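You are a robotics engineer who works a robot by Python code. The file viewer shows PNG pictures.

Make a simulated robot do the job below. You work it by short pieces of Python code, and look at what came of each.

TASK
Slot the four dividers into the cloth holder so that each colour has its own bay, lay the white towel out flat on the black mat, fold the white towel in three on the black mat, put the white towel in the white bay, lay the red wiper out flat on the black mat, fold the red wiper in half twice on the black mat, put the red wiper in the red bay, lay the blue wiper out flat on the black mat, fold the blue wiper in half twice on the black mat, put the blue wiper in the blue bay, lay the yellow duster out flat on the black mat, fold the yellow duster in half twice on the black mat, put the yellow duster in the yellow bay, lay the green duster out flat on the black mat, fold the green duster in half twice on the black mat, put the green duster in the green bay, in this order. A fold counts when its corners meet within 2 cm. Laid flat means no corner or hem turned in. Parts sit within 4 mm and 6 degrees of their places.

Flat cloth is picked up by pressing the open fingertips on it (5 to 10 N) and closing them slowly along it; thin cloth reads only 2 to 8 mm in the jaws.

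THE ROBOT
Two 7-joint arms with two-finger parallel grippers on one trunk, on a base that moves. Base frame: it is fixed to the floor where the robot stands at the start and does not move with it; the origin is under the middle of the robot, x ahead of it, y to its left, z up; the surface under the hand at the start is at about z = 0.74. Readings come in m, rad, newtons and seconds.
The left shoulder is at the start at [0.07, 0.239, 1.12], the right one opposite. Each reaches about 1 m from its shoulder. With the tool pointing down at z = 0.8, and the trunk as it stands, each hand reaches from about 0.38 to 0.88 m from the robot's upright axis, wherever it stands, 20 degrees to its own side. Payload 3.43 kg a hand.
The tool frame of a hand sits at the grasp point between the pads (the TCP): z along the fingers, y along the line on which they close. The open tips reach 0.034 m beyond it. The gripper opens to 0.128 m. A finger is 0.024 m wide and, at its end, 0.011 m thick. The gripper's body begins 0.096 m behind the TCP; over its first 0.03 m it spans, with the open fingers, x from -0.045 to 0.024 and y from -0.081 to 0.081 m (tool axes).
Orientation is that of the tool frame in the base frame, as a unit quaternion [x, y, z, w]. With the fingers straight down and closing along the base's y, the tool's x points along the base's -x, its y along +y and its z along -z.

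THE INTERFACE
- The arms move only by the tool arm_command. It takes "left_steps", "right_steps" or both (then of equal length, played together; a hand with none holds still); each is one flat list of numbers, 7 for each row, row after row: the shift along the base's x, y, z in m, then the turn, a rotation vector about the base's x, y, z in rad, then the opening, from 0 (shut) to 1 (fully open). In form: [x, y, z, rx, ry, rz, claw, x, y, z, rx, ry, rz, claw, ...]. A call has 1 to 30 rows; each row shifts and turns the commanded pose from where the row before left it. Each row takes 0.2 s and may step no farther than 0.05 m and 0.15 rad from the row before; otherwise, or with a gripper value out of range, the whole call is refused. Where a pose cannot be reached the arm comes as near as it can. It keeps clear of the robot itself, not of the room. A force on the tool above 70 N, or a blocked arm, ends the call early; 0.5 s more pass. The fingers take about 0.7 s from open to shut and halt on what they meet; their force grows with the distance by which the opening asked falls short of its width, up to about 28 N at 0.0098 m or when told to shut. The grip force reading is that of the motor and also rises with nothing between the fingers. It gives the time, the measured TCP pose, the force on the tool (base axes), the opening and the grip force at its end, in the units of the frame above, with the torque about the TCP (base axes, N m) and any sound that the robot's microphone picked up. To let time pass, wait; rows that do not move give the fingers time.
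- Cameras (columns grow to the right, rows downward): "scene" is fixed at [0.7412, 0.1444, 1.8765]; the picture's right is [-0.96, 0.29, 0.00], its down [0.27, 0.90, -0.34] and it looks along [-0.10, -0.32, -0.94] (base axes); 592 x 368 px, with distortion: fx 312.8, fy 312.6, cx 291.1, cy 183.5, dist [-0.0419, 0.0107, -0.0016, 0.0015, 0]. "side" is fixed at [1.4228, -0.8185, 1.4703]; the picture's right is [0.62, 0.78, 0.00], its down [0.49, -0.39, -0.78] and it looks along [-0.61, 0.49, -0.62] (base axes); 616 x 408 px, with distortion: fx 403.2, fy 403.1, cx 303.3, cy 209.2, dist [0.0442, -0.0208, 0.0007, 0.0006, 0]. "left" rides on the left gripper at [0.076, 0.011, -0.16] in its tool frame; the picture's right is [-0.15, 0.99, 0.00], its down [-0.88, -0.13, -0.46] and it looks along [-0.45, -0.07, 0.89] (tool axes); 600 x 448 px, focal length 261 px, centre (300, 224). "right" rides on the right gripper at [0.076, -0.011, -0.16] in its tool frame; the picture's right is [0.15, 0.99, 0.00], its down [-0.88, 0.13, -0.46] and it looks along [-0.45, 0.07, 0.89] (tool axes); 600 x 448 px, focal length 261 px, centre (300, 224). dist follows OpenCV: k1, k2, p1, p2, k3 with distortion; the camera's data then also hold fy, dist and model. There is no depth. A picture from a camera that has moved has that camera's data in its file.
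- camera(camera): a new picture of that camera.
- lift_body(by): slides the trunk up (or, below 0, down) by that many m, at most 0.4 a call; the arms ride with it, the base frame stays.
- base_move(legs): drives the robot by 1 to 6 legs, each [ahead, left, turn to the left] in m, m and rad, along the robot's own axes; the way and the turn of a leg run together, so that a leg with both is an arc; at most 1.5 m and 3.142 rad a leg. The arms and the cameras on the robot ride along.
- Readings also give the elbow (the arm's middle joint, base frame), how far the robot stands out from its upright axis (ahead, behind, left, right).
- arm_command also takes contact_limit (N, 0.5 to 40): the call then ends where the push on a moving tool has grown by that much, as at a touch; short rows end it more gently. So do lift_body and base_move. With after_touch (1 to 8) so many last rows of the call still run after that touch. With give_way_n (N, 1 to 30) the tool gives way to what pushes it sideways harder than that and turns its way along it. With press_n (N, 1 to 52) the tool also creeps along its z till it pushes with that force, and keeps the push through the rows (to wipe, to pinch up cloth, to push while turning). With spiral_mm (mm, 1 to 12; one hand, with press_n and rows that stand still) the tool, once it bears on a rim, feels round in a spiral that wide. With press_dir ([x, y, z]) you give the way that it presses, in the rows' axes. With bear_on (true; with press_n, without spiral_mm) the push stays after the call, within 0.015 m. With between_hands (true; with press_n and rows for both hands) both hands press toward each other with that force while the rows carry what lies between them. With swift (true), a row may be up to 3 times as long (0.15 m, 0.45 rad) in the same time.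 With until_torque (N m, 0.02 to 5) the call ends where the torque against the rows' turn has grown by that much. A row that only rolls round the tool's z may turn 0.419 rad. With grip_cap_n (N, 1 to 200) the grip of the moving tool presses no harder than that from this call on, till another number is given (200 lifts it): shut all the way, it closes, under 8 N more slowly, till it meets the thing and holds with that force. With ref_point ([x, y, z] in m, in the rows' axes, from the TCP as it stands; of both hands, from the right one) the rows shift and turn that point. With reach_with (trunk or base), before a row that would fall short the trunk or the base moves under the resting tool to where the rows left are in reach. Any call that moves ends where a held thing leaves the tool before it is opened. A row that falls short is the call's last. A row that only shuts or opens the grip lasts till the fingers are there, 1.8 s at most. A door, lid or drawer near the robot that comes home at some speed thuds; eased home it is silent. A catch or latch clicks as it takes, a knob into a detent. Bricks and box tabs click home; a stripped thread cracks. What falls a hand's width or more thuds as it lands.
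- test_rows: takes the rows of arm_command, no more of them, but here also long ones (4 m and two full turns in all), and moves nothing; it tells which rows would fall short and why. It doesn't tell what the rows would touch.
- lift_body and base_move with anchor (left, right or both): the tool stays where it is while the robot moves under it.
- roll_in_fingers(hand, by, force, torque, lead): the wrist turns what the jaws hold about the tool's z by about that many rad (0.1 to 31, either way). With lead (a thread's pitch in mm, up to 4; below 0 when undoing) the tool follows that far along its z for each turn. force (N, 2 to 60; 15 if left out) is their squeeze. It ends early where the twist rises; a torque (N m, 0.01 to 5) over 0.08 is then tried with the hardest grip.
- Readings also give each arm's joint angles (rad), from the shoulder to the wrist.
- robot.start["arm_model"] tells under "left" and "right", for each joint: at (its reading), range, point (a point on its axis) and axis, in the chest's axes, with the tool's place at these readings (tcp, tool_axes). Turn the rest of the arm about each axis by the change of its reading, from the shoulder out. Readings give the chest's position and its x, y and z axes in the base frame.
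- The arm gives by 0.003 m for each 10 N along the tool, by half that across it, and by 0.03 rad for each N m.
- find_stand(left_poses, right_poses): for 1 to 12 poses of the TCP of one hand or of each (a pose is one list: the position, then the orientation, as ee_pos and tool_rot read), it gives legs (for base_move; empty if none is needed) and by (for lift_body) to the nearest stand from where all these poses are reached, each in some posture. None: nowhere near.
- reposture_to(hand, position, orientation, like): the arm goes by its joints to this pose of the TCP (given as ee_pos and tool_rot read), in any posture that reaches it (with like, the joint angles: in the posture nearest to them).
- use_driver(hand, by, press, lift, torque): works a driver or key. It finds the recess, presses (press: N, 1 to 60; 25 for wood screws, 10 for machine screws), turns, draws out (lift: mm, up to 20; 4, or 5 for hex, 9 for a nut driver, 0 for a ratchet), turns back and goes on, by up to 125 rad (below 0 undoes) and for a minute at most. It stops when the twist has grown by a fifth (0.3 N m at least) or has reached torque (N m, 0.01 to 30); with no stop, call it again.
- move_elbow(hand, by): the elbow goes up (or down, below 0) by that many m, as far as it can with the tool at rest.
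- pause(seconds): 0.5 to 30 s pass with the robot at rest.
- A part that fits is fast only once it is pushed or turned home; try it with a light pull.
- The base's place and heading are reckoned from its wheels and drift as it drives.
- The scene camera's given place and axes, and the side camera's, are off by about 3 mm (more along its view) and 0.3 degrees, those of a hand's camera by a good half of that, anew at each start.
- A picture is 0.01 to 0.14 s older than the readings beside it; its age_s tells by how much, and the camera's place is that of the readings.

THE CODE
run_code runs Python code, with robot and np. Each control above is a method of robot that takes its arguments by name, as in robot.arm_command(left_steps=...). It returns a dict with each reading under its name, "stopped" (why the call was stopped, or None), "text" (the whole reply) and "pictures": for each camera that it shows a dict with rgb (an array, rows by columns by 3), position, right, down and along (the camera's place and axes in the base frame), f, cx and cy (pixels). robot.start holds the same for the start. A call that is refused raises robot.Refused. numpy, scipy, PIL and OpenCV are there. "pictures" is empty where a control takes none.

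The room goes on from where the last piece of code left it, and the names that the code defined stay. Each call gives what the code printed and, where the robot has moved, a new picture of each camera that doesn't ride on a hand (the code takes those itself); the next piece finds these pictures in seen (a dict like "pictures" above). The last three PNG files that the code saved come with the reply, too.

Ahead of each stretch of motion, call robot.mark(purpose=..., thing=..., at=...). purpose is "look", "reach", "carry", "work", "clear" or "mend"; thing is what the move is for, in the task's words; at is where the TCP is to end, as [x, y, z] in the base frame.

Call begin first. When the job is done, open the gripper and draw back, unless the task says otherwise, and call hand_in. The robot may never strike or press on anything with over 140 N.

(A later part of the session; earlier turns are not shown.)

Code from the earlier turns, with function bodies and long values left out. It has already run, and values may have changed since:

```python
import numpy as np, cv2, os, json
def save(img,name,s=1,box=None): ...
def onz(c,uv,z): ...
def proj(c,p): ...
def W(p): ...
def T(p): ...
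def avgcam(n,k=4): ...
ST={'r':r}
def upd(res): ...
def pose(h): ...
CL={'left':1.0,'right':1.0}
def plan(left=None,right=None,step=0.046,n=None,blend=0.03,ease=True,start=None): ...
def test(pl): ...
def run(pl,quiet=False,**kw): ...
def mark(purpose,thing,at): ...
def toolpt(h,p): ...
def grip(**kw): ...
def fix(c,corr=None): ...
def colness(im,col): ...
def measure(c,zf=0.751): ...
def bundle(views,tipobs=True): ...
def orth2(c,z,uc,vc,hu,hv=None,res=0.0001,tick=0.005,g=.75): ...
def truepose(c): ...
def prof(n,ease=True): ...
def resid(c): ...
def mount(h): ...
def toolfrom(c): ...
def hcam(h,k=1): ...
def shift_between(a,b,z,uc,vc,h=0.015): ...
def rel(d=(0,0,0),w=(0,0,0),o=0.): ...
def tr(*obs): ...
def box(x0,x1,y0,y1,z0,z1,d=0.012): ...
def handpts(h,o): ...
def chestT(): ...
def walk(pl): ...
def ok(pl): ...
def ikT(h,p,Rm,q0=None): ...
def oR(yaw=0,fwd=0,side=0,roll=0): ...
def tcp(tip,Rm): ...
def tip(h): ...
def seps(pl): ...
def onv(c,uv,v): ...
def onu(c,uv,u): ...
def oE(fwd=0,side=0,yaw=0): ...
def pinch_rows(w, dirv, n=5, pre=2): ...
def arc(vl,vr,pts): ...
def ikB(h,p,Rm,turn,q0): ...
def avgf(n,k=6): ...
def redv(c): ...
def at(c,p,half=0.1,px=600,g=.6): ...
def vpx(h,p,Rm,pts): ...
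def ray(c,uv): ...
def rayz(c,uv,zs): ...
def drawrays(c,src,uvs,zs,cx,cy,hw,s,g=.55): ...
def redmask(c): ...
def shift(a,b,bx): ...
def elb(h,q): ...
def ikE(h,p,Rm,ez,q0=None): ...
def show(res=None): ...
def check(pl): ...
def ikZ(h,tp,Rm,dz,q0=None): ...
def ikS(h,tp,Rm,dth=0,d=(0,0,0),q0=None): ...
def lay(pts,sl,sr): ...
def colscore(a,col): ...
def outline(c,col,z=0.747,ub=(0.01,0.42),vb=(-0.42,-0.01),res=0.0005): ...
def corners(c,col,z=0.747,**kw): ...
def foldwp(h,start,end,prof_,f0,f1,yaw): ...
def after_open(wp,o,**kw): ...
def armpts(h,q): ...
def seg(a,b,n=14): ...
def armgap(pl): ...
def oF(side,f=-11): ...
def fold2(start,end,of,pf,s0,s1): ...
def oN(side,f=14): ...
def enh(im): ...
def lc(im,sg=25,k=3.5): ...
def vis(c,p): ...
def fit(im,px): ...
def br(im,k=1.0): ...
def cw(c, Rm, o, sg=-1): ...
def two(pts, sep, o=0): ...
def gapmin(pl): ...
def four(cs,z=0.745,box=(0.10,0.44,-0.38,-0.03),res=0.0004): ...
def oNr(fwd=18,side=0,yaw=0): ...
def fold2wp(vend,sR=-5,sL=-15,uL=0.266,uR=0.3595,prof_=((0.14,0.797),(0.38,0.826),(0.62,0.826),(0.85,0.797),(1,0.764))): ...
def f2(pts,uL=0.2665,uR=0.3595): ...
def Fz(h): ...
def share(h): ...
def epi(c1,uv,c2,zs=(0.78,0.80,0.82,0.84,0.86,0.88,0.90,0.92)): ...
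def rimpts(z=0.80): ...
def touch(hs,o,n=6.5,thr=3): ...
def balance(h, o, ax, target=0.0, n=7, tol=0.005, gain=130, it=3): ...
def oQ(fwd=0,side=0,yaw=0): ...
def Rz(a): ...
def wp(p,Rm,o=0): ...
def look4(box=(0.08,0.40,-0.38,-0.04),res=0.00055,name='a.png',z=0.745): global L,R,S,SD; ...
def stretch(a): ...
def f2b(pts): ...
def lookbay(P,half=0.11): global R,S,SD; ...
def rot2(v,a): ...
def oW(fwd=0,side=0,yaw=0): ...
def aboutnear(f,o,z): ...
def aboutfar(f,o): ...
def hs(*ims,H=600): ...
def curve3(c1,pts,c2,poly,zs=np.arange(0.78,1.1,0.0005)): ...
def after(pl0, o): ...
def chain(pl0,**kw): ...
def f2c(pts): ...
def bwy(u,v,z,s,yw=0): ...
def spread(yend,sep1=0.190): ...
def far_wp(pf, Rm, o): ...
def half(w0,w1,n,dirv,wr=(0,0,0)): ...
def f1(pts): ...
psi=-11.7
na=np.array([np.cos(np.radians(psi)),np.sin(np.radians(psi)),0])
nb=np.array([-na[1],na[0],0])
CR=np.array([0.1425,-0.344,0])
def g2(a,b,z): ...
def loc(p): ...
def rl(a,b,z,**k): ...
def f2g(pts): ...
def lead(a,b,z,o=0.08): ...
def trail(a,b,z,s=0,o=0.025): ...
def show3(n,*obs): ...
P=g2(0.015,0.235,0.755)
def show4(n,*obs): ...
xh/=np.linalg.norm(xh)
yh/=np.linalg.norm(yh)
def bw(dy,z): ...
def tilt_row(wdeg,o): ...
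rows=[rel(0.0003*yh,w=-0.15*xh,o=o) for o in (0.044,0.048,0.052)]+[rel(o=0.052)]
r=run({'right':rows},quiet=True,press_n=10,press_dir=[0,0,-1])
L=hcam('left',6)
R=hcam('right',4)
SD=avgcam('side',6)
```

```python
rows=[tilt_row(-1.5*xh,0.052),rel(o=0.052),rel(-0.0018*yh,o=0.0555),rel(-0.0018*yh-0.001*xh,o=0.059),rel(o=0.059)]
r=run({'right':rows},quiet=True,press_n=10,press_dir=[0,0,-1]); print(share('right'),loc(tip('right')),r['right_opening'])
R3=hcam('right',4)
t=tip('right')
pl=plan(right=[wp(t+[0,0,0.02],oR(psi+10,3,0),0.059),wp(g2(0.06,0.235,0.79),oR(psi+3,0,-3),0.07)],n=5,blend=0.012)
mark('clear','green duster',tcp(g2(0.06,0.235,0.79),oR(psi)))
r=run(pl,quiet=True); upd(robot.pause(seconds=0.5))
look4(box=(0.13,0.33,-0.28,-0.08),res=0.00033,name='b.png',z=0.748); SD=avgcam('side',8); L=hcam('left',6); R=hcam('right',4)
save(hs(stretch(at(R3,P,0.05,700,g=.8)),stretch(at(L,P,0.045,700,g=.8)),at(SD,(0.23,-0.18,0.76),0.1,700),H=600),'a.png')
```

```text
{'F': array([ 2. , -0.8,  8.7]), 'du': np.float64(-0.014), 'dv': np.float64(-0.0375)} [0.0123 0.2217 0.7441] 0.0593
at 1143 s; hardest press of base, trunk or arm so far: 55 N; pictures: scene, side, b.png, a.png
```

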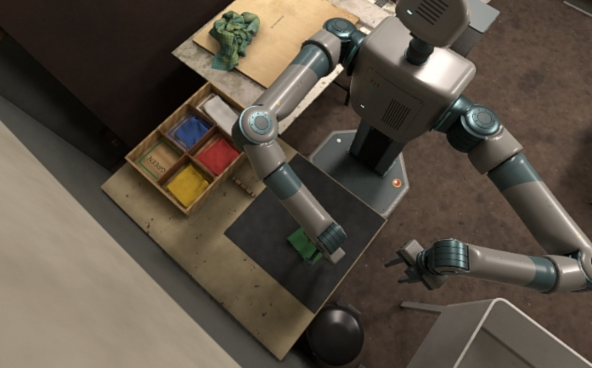

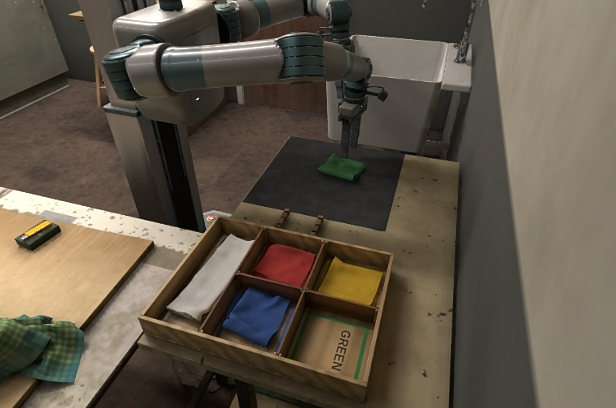

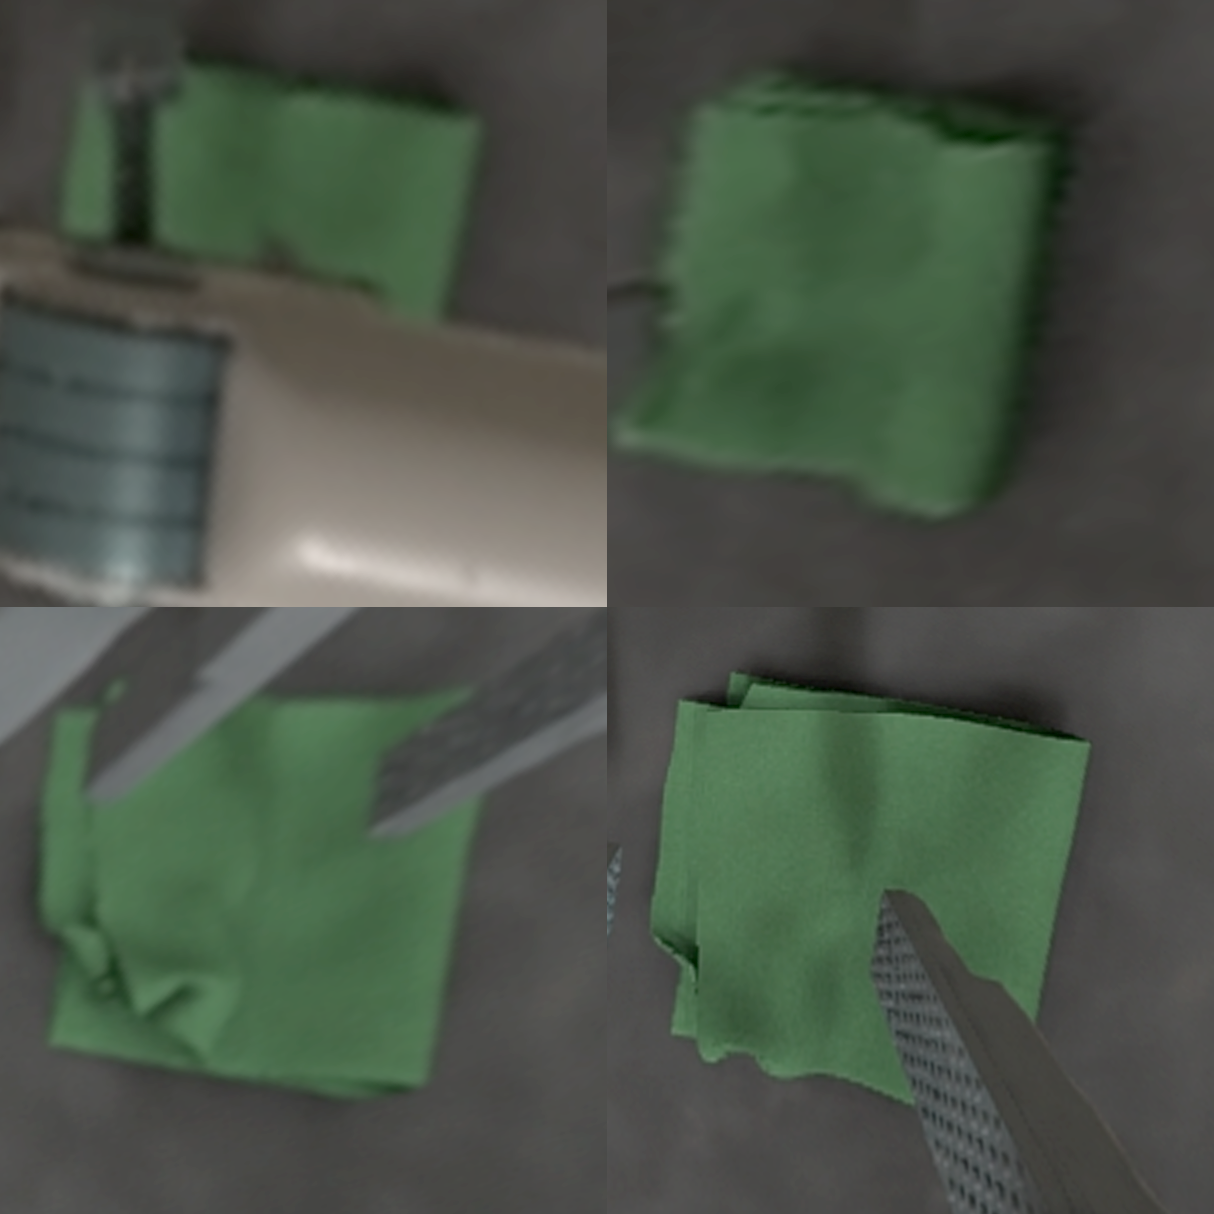

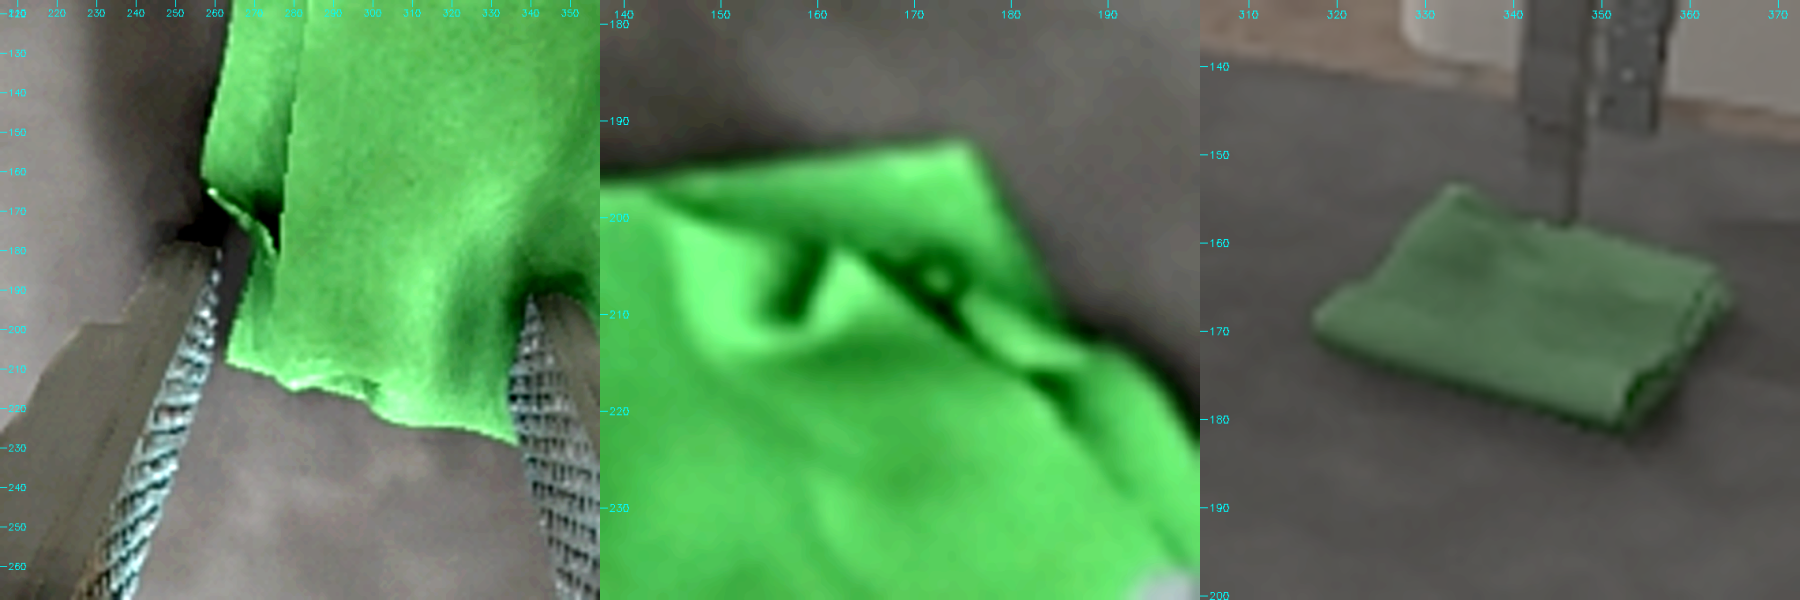

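```python
def rpx(x,y,box=(0.13,0.33,-0.28,-0.08),res=0.00033,z=0.748,c=None): return proj(fix(c or R),W((box[1]-y*res,box[3]-x*res,z)))
for n,(x,y) in dict(C1=(125,65),C2=(145,76),C3=(73,93),C4=(91,100),B0=(66,426),Tc=(98,451)).items():
    uv=rpx(x,y); print(n,uv.round(1),[loc(T(onz(fix(R),uv,z))) for z in (0.745,0.752,0.76)])
show3('Tc',(R,rpx(98,451)),(L,(162.5,203)))
show3('Tc-SD',(R,rpx(98,451)),(SD,(333,153.3)))
save(hs(stretch(at(R,P,0.04,700,g=.8)),stretch(at(R,g2(0.105,0.245,0.75),0.035,700,g=.8)),H=700),'a.png')
```

```text
C1 [293.3 110.7] [array([0.1172, 0.2517, 0.745 ]), array([0.1177, 0.252 , 0.752 ]), array([0.1183, 0.2523, 0.76  ])]
C2 [301.3 115.4] [array([0.115 , 0.2444, 0.745 ]), array([0.1156, 0.2449, 0.752 ]), array([0.1162, 0.2455, 0.76  ])]
C3 [272.9 122.9] [array([0.1045, 0.2668, 0.745 ]), array([0.1054, 0.2666, 0.752 ]), array([0.1065, 0.2664, 0.76  ])]
C4 [280.1 125.7] [array([0.1034, 0.2604, 0.745 ]), array([0.1044, 0.2605, 0.752 ]), array([0.1054, 0.2605, 0.76  ])]
B0 [276.2 236.2] [array([-0.005 ,  0.2465,  0.745 ]), array([-0.0008,  0.247 ,  0.752 ]), array([0.004 , 0.2475, 0.76  ])]
Tc [286.6 242.7] [array([-0.011 ,  0.2343,  0.745 ]), array([-0.0066,  0.2351,  0.752 ]), array([-0.0017,  0.2361,  0.76  ])]
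Tc [ 0.1898 -0.1127  0.7621] [-0.0006  0.2361  0.7621] [0.28, 0.23]
Tc-SD [ 0.1918 -0.1125  0.7662] [0.0013 0.2367 0.7662] [0.72, 0.2]
at 1143 s; hardest press of base, trunk or arm so far: 55 N; pictures: a.png
```

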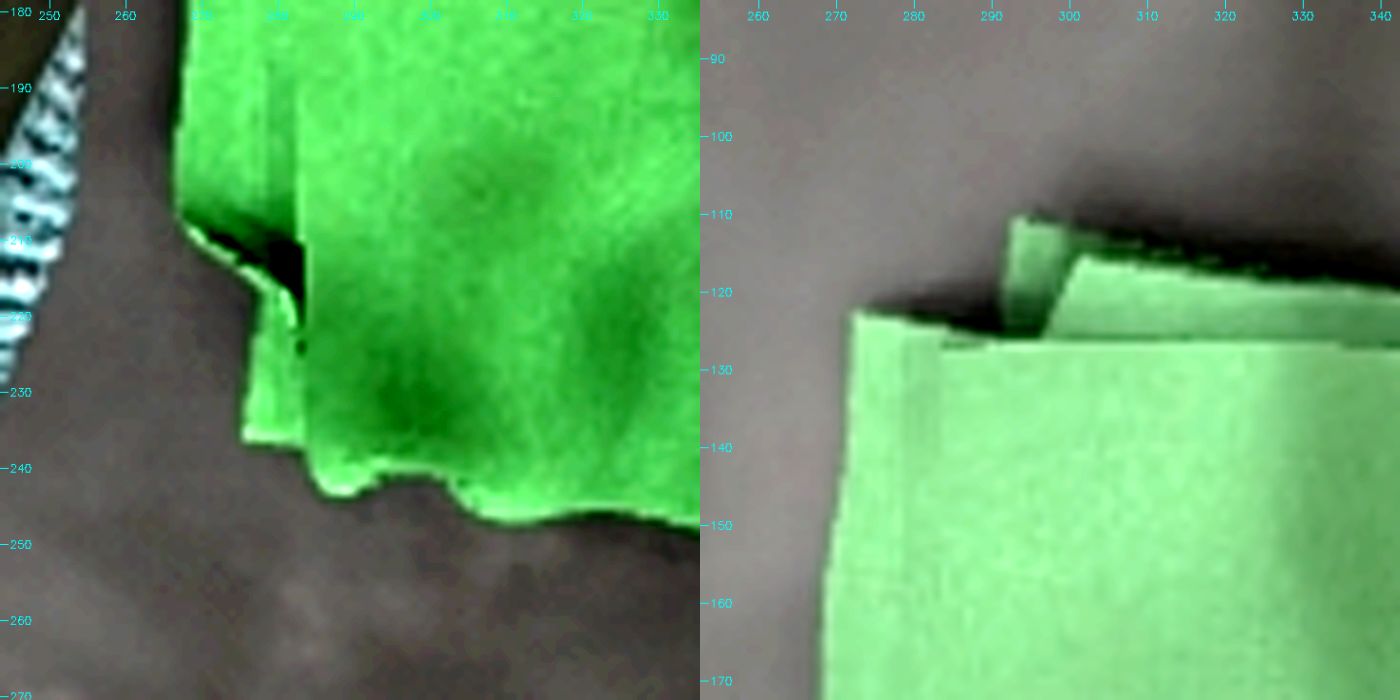

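```python
Rm=oR(psi,0,0)
pl=plan(right=[wp(g2(0.008,0.228,0.776),Rm,0.008),wp(g2(0.006,0.229,0.764),Rm,0.006),wp(g2(0.005,0.233,0.752),Rm,0.006)],n=6,blend=0.006); print(ok(pl))
mark('mend','green duster',tcp(g2(0.005,0.233,0.747),Rm))
r=run(pl,quiet=True)
touch(['right'],0.006,n=10,thr=6); print(loc(tip('right')))
rows=[rel(0.001*nb,o=o) for o in (0.010,0.014)]+[rel(o=0.014)]
r=run({'right':rows},quiet=True,press_n=10,press_dir=[0,0,-1]); print(share('right'),loc(tip('right')),r['right_opening'])
t=tip('right')
pl=plan(right=[wp(t+[0,0,0.022],Rm,0.014),wp(g2(0.078,0.222,0.775),oR(psi+2,0,0),0.030)],n=5,blend=0.014)
r=run(pl,quiet=True)
look4(box=(0.13,0.33,-0.28,-0.08),res=0.00033,name='b.png',z=0.748); SD=avgcam('side',8); L=hcam('left',6); R=hcam('right',4)
save(hs(stretch(at(R,P,0.04,700,g=.8)),stretch(at(L,P,0.045,700,g=.8)),at(SD,(0.23,-0.18,0.76),0.1,700),H=600),'a.png')
```

```text
hands apart (0.069, 2) max u {'left': 0.209, 'right': 0.355} body z {'left': 0.998, 'right': 0.882} finger z {'left': 0.876, 'right': 0.752}
 | right elbow z>=1.17 margin (0.35, 2) q [ 1.73 -0.05 -2.01  1.65 -1.43  1.11  1.84]
rows 6 | every row is in reach
True
right {'F': array([ 0.3, -1.2, 12.4]), 'du': np.float64(0.0067), 'dv': np.float64(0.0006)} [ 0.1952 -0.1187  0.747 ]
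[0.0059 0.2313 0.747 ]
{'F': array([-1.2, -2.2, 10.5]), 'du': np.float64(0.0036), 'dv': np.float64(-0.0086)} [0.0068 0.2319 0.7471] 0.0127
at 1149 s; hardest press of base, trunk or arm so far: 55 N; pictures: scene, side, b.png, a.png
```

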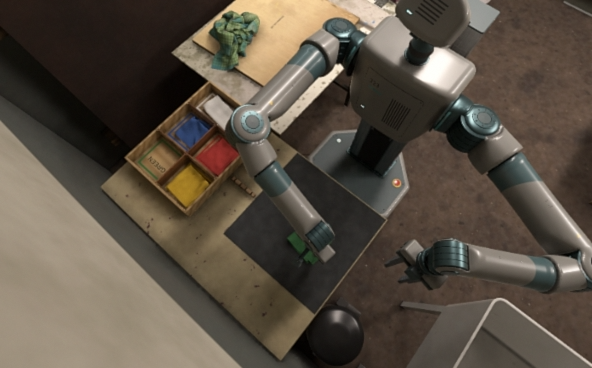

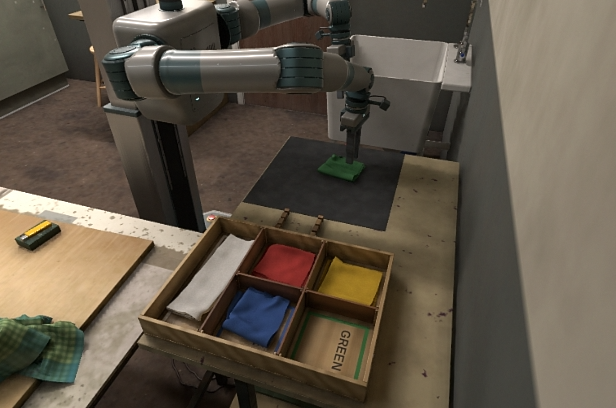

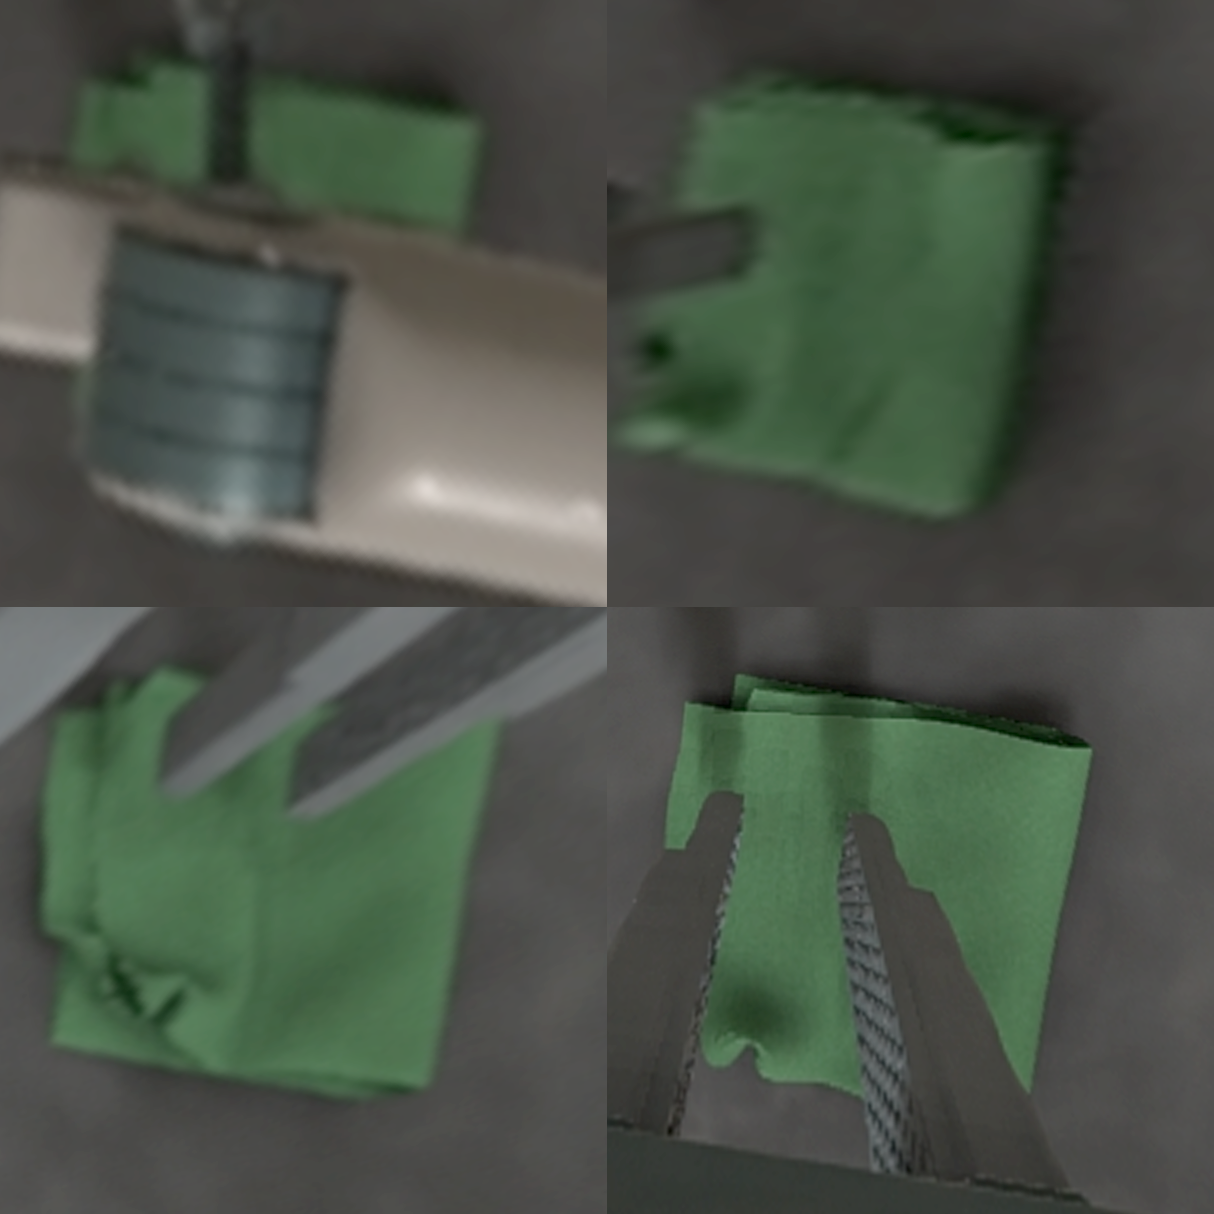

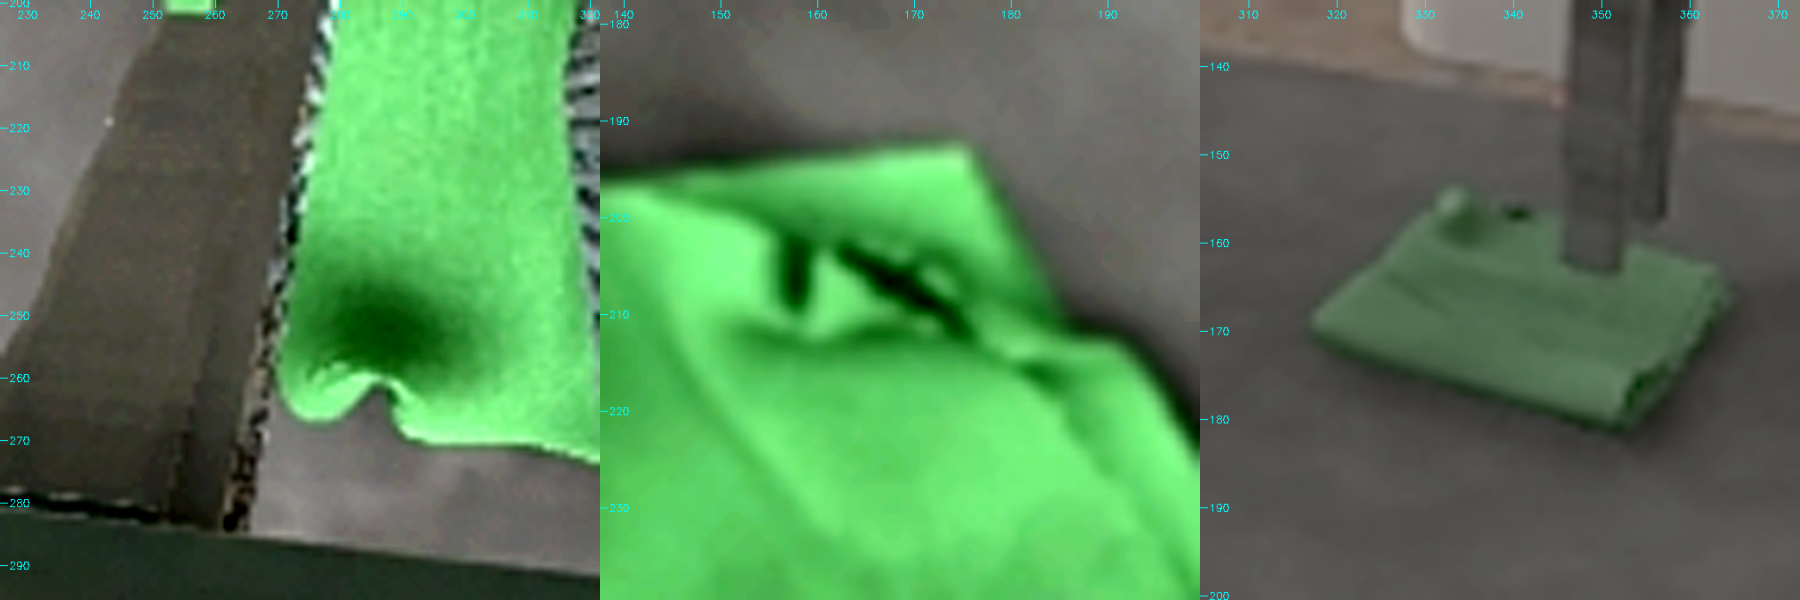

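```python
Tc=show3('tip',(R,(274,266)),(L,(162,203)))
show3('tipSD',(R,(274,266)),(SD,(333,153.5)))
show3('notch',(R,(286,260.5)),(L,(158,208)))
show3('after notch',(R,(291,269)),(L,(154.5,201.5)))
print([loc(T(onz(fix(R),uv,0.753))) for uv in [(300,270),(310,270.5),(320,273)]])
print([loc(T(onz(fix(L),uv,0.753))) for uv in [(150,200),(145,198.5),(140,197)]])
```

```text
tip [ 0.1896 -0.1156  0.7608] [-0.0002  0.2332  0.7608] [0.71, 0.55]
tipSD [ 0.193  -0.1167  0.7677] [0.0034 0.2328 0.7677] [1.05, 0.28]
notch [ 0.1954 -0.1272  0.7601] [0.0078 0.223  0.7601] [0.73, 0.55]
after notch [ 0.185  -0.13    0.7571] [-0.0018  0.2182  0.7571] [2.94, 2.32]
[array([-0.0065,  0.2062,  0.753 ]), array([-0.0052,  0.1963,  0.753 ]), array([-0.0064,  0.1857,  0.753 ])]
[array([-0.002 ,  0.2127,  0.753 ]), array([-0.0051,  0.2066,  0.753 ]), array([-0.0081,  0.2006,  0.753 ])]
at 1149 s; hardest press of base, trunk or arm so far: 55 N; pictures: none, as the robot has not moved
```

```python
Rm=oR(psi,6,0.5)
pl=plan(right=[wp(g2(0.02,0.216,0.778),Rm,0.020),wp(g2(0.0105,0.2155,0.768),Rm,0.020)],n=4,blend=0.006)
pl=chain(pl,right=[wp(g2(0.0105,0.216,0.760),Rm,0.0205),wp(g2(0.0095,0.2185,0.7505),Rm,0.026)],n=3,blend=0.003); print(ok(pl))
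mark('mend','green duster',tcp(g2(0.01,0.22,0.747),Rm))
r=run(pl,quiet=True)
touch(['right'],0.026,n=10,thr=6); print(loc(tip('right')))
L=hcam('left',6); R=hcam('right',4)
save(hs(stretch(at(R,g2(0.01,0.225,0.75),0.04,700,g=.8)),stretch(at(L,P,0.04,700,g=.8)),H=600),'a.png')
```

```text
hands apart (0.085, 3) max u {'left': 0.209, 'right': 0.368} body z {'left': 0.998, 'right': 0.874} finger z {'left': 0.876, 'right': 0.749}
 | right elbow z>=1.16 margin (0.36, 2) q [ 1.77 -0.04 -2.04  1.76 -1.56  1.1   1.97]
rows 7 | every row is in reach
True
right {'F': array([ 0.5, -0.2,  9.5]), 'du': np.float64(0.0072), 'dv': np.float64(0.009)} [ 0.1977 -0.1312  0.7465]
[0.0109 0.2196 0.7465]
at 1152 s; hardest press of base, trunk or arm so far: 55 N; pictures: scene, side, a.png
```

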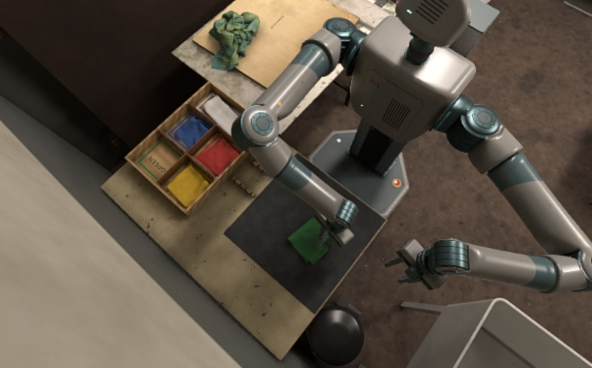

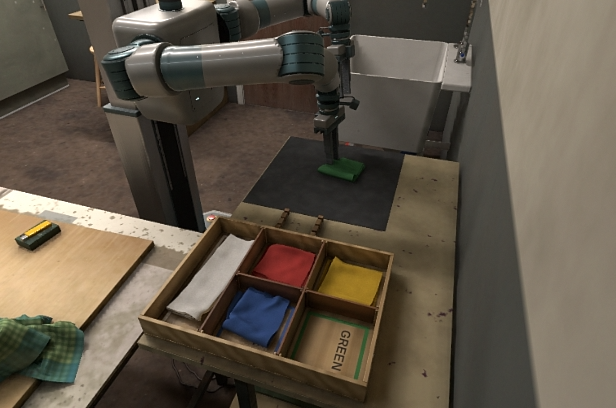

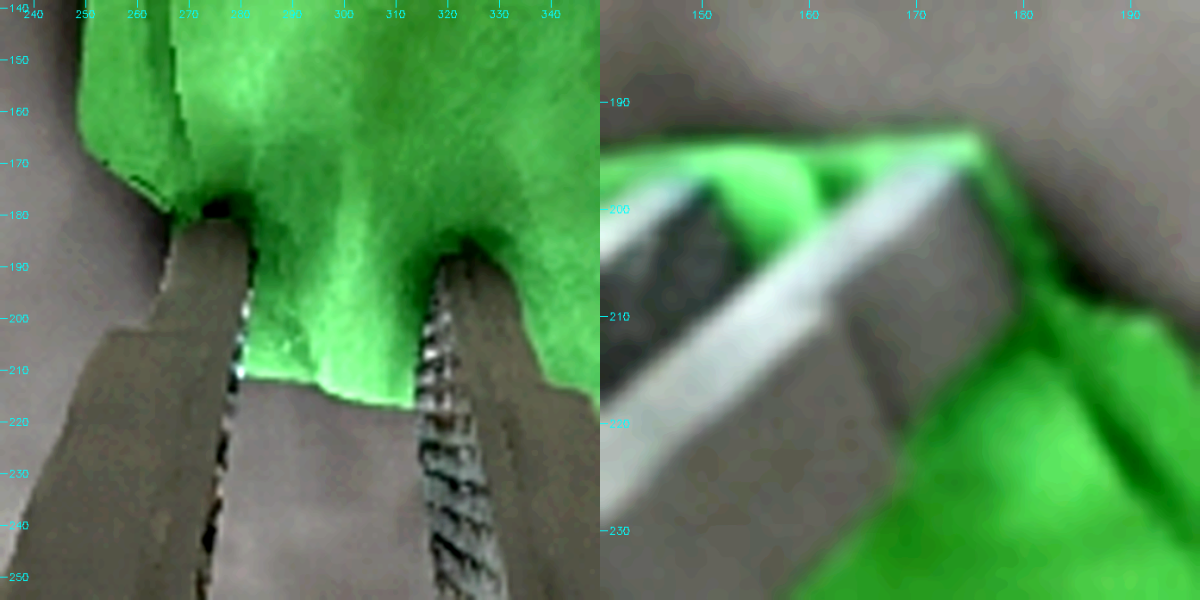

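```python
import inspect
print(share('right'), loc(tip('right')), CL)
look4((0.13,0.33,-0.28,-0.08),0.00033,'a.png',0.748)
save(hs(L['rgb'],R['rgb'],H=700),'b.png')
print(na,nb,CR)
```

```text
{'F': array([ 0.5, -0.2,  9.5]), 'du': np.float64(0.0072), 'dv': np.float64(0.009)} [0.0109 0.2196 0.7465] {'left': 0.390625, 'right': 0.203125}
[ 0.9792 -0.2028  0.    ] [0.2028 0.9792 0.    ] [ 0.1425 -0.344   0.    ]
at 1152 s; hardest press of base, trunk or arm so far: 55 N; pictures: a.png, b.png
```

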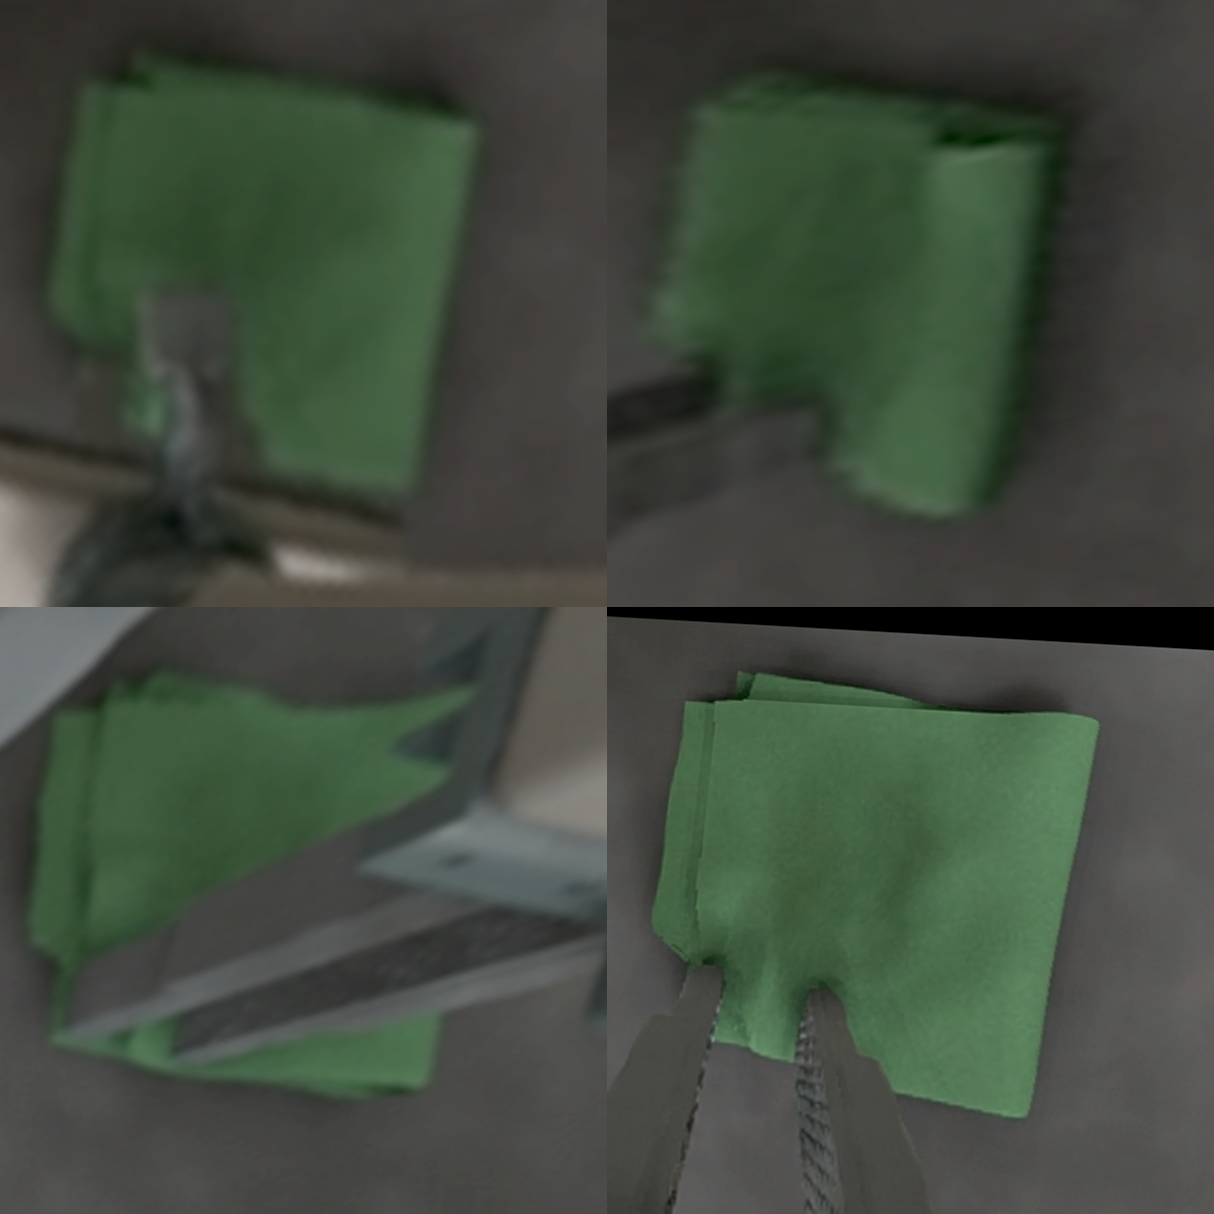

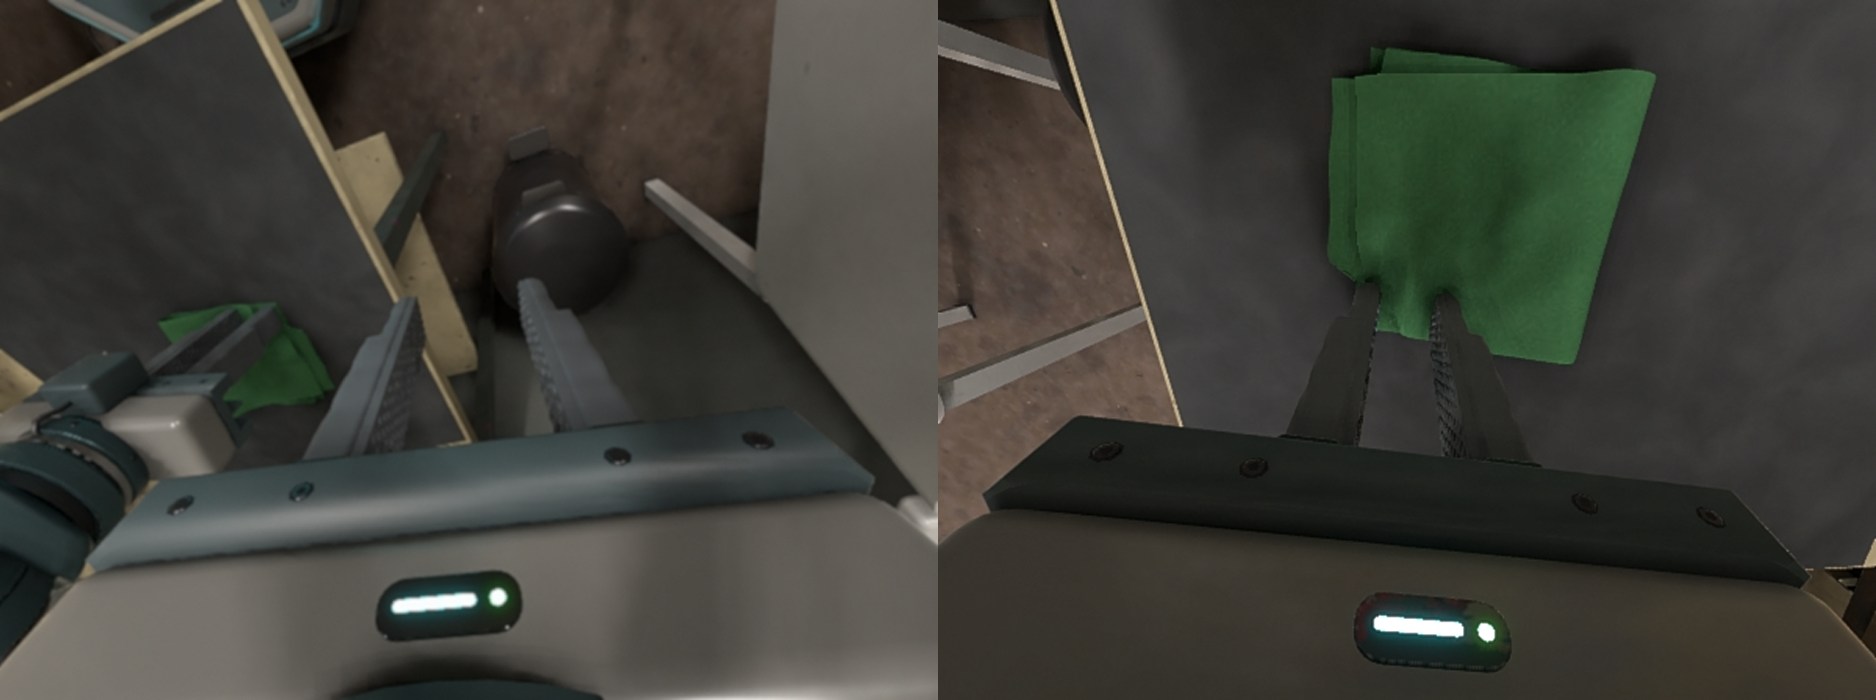

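```python
mark('work','green duster',g2(0.011,0.2216,0.78))
rows=[tilt_row(na*0.8,0.026)]+[rl(0,0.002/5,0,o=0.026+0.014*(i+1)/5) for i in range(5)]+[rel(o=0.040)]*2
run({'right':rows},quiet=True,press_n=10,press_dir=[0,0,-1])
print(share('right'), loc(tip('right')), ST['r']['right_opening'] if 'right_opening' in ST['r'] else list(ST['r']))
look4((0.13,0.33,-0.28,-0.08),0.00033,'a.png',0.748)
```

```text
{'F': array([-0. , -2. ,  9.5]), 'du': np.float64(-0.0067), 'dv': np.float64(-0.0009)} [0.0107 0.2216 0.7454] 0.0394
at 1153 s; hardest press of base, trunk or arm so far: 55 N; pictures: scene, side, a.png
```

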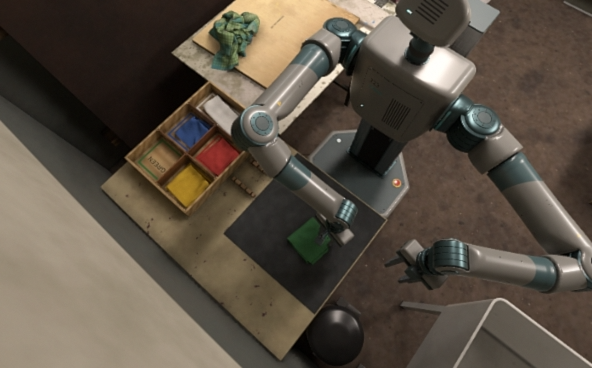

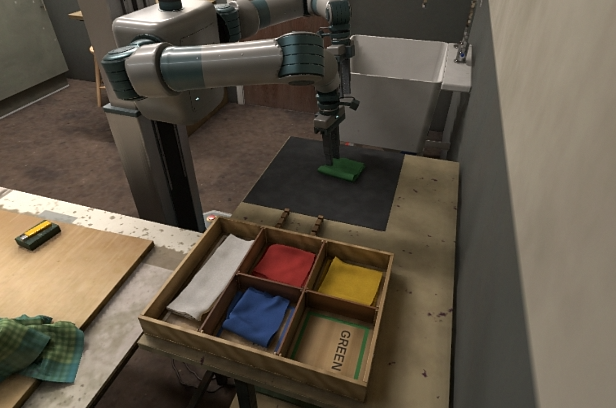

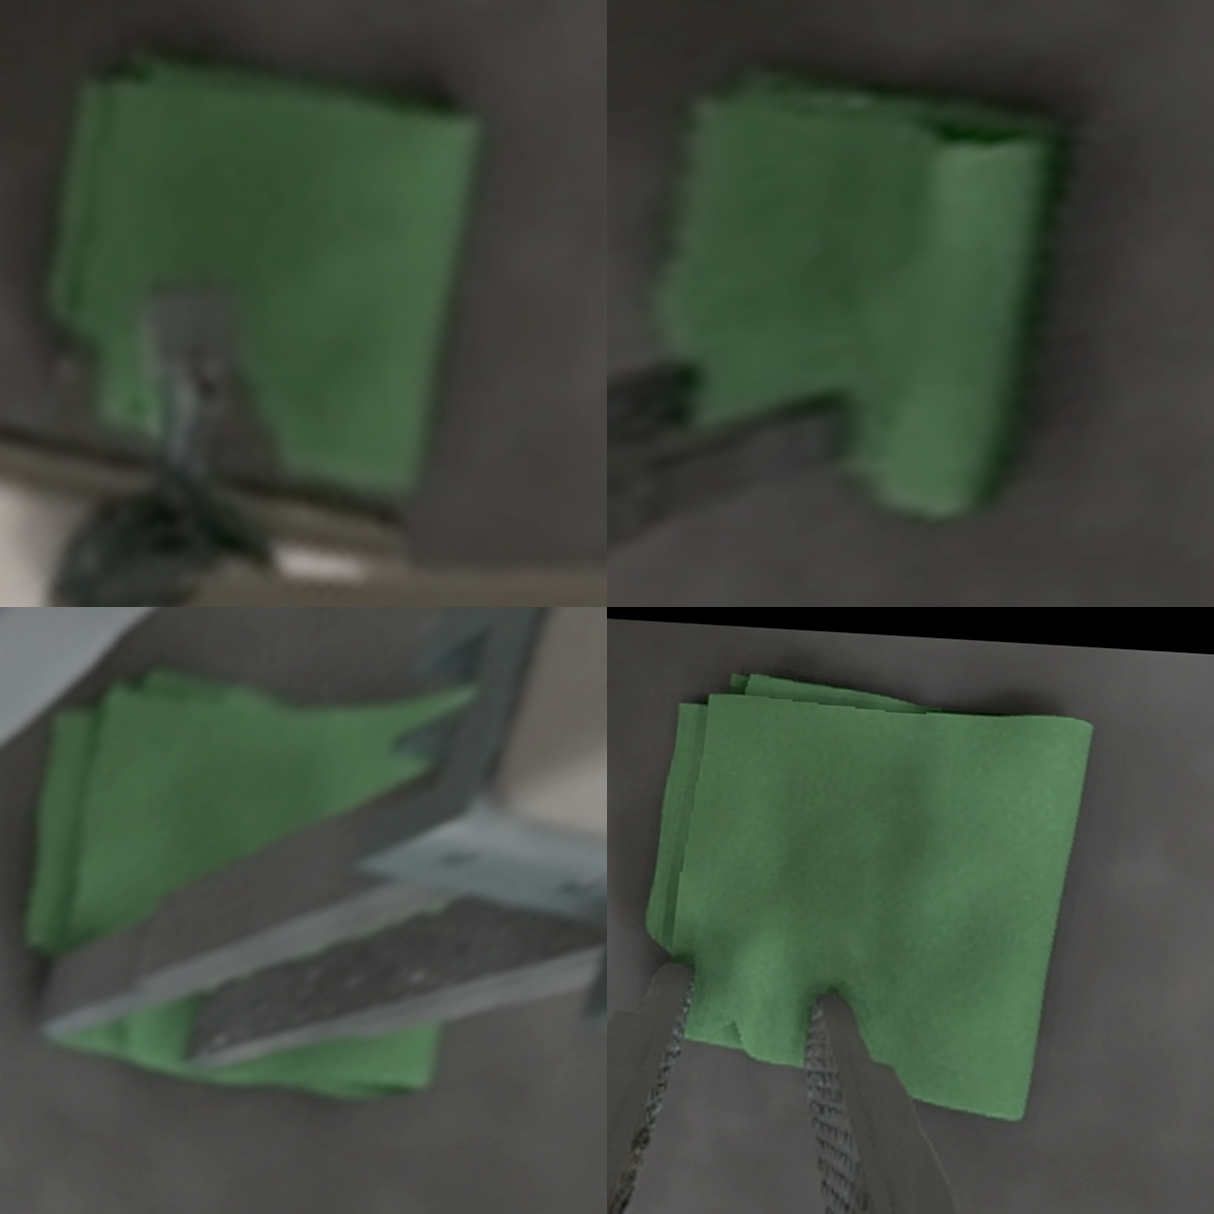

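```python
R0=R
mark('reach','green duster',g2(0.05,0.228,0.81))
Rw=oR(psi,0,0)
run(plan(right=[wp(tip('right')+[0,0,0.018],pose('right')[1],0.040),wp(g2(0.045,0.228,0.778),Rw,0.030)],blend=0.01),quiet=True)
upd(robot.pause(seconds=0.5))
look4((0.13,0.33,-0.28,-0.08),0.00033,'a.png',0.748)
save(hs(R0['rgb'][100:300,170:430],R['rgb'][50:350,120:480],H=700),'b.png')
```

```text
at 1155 s; hardest press of base, trunk or arm so far: 55 N; pictures: scene, side, a.png, b.png
```

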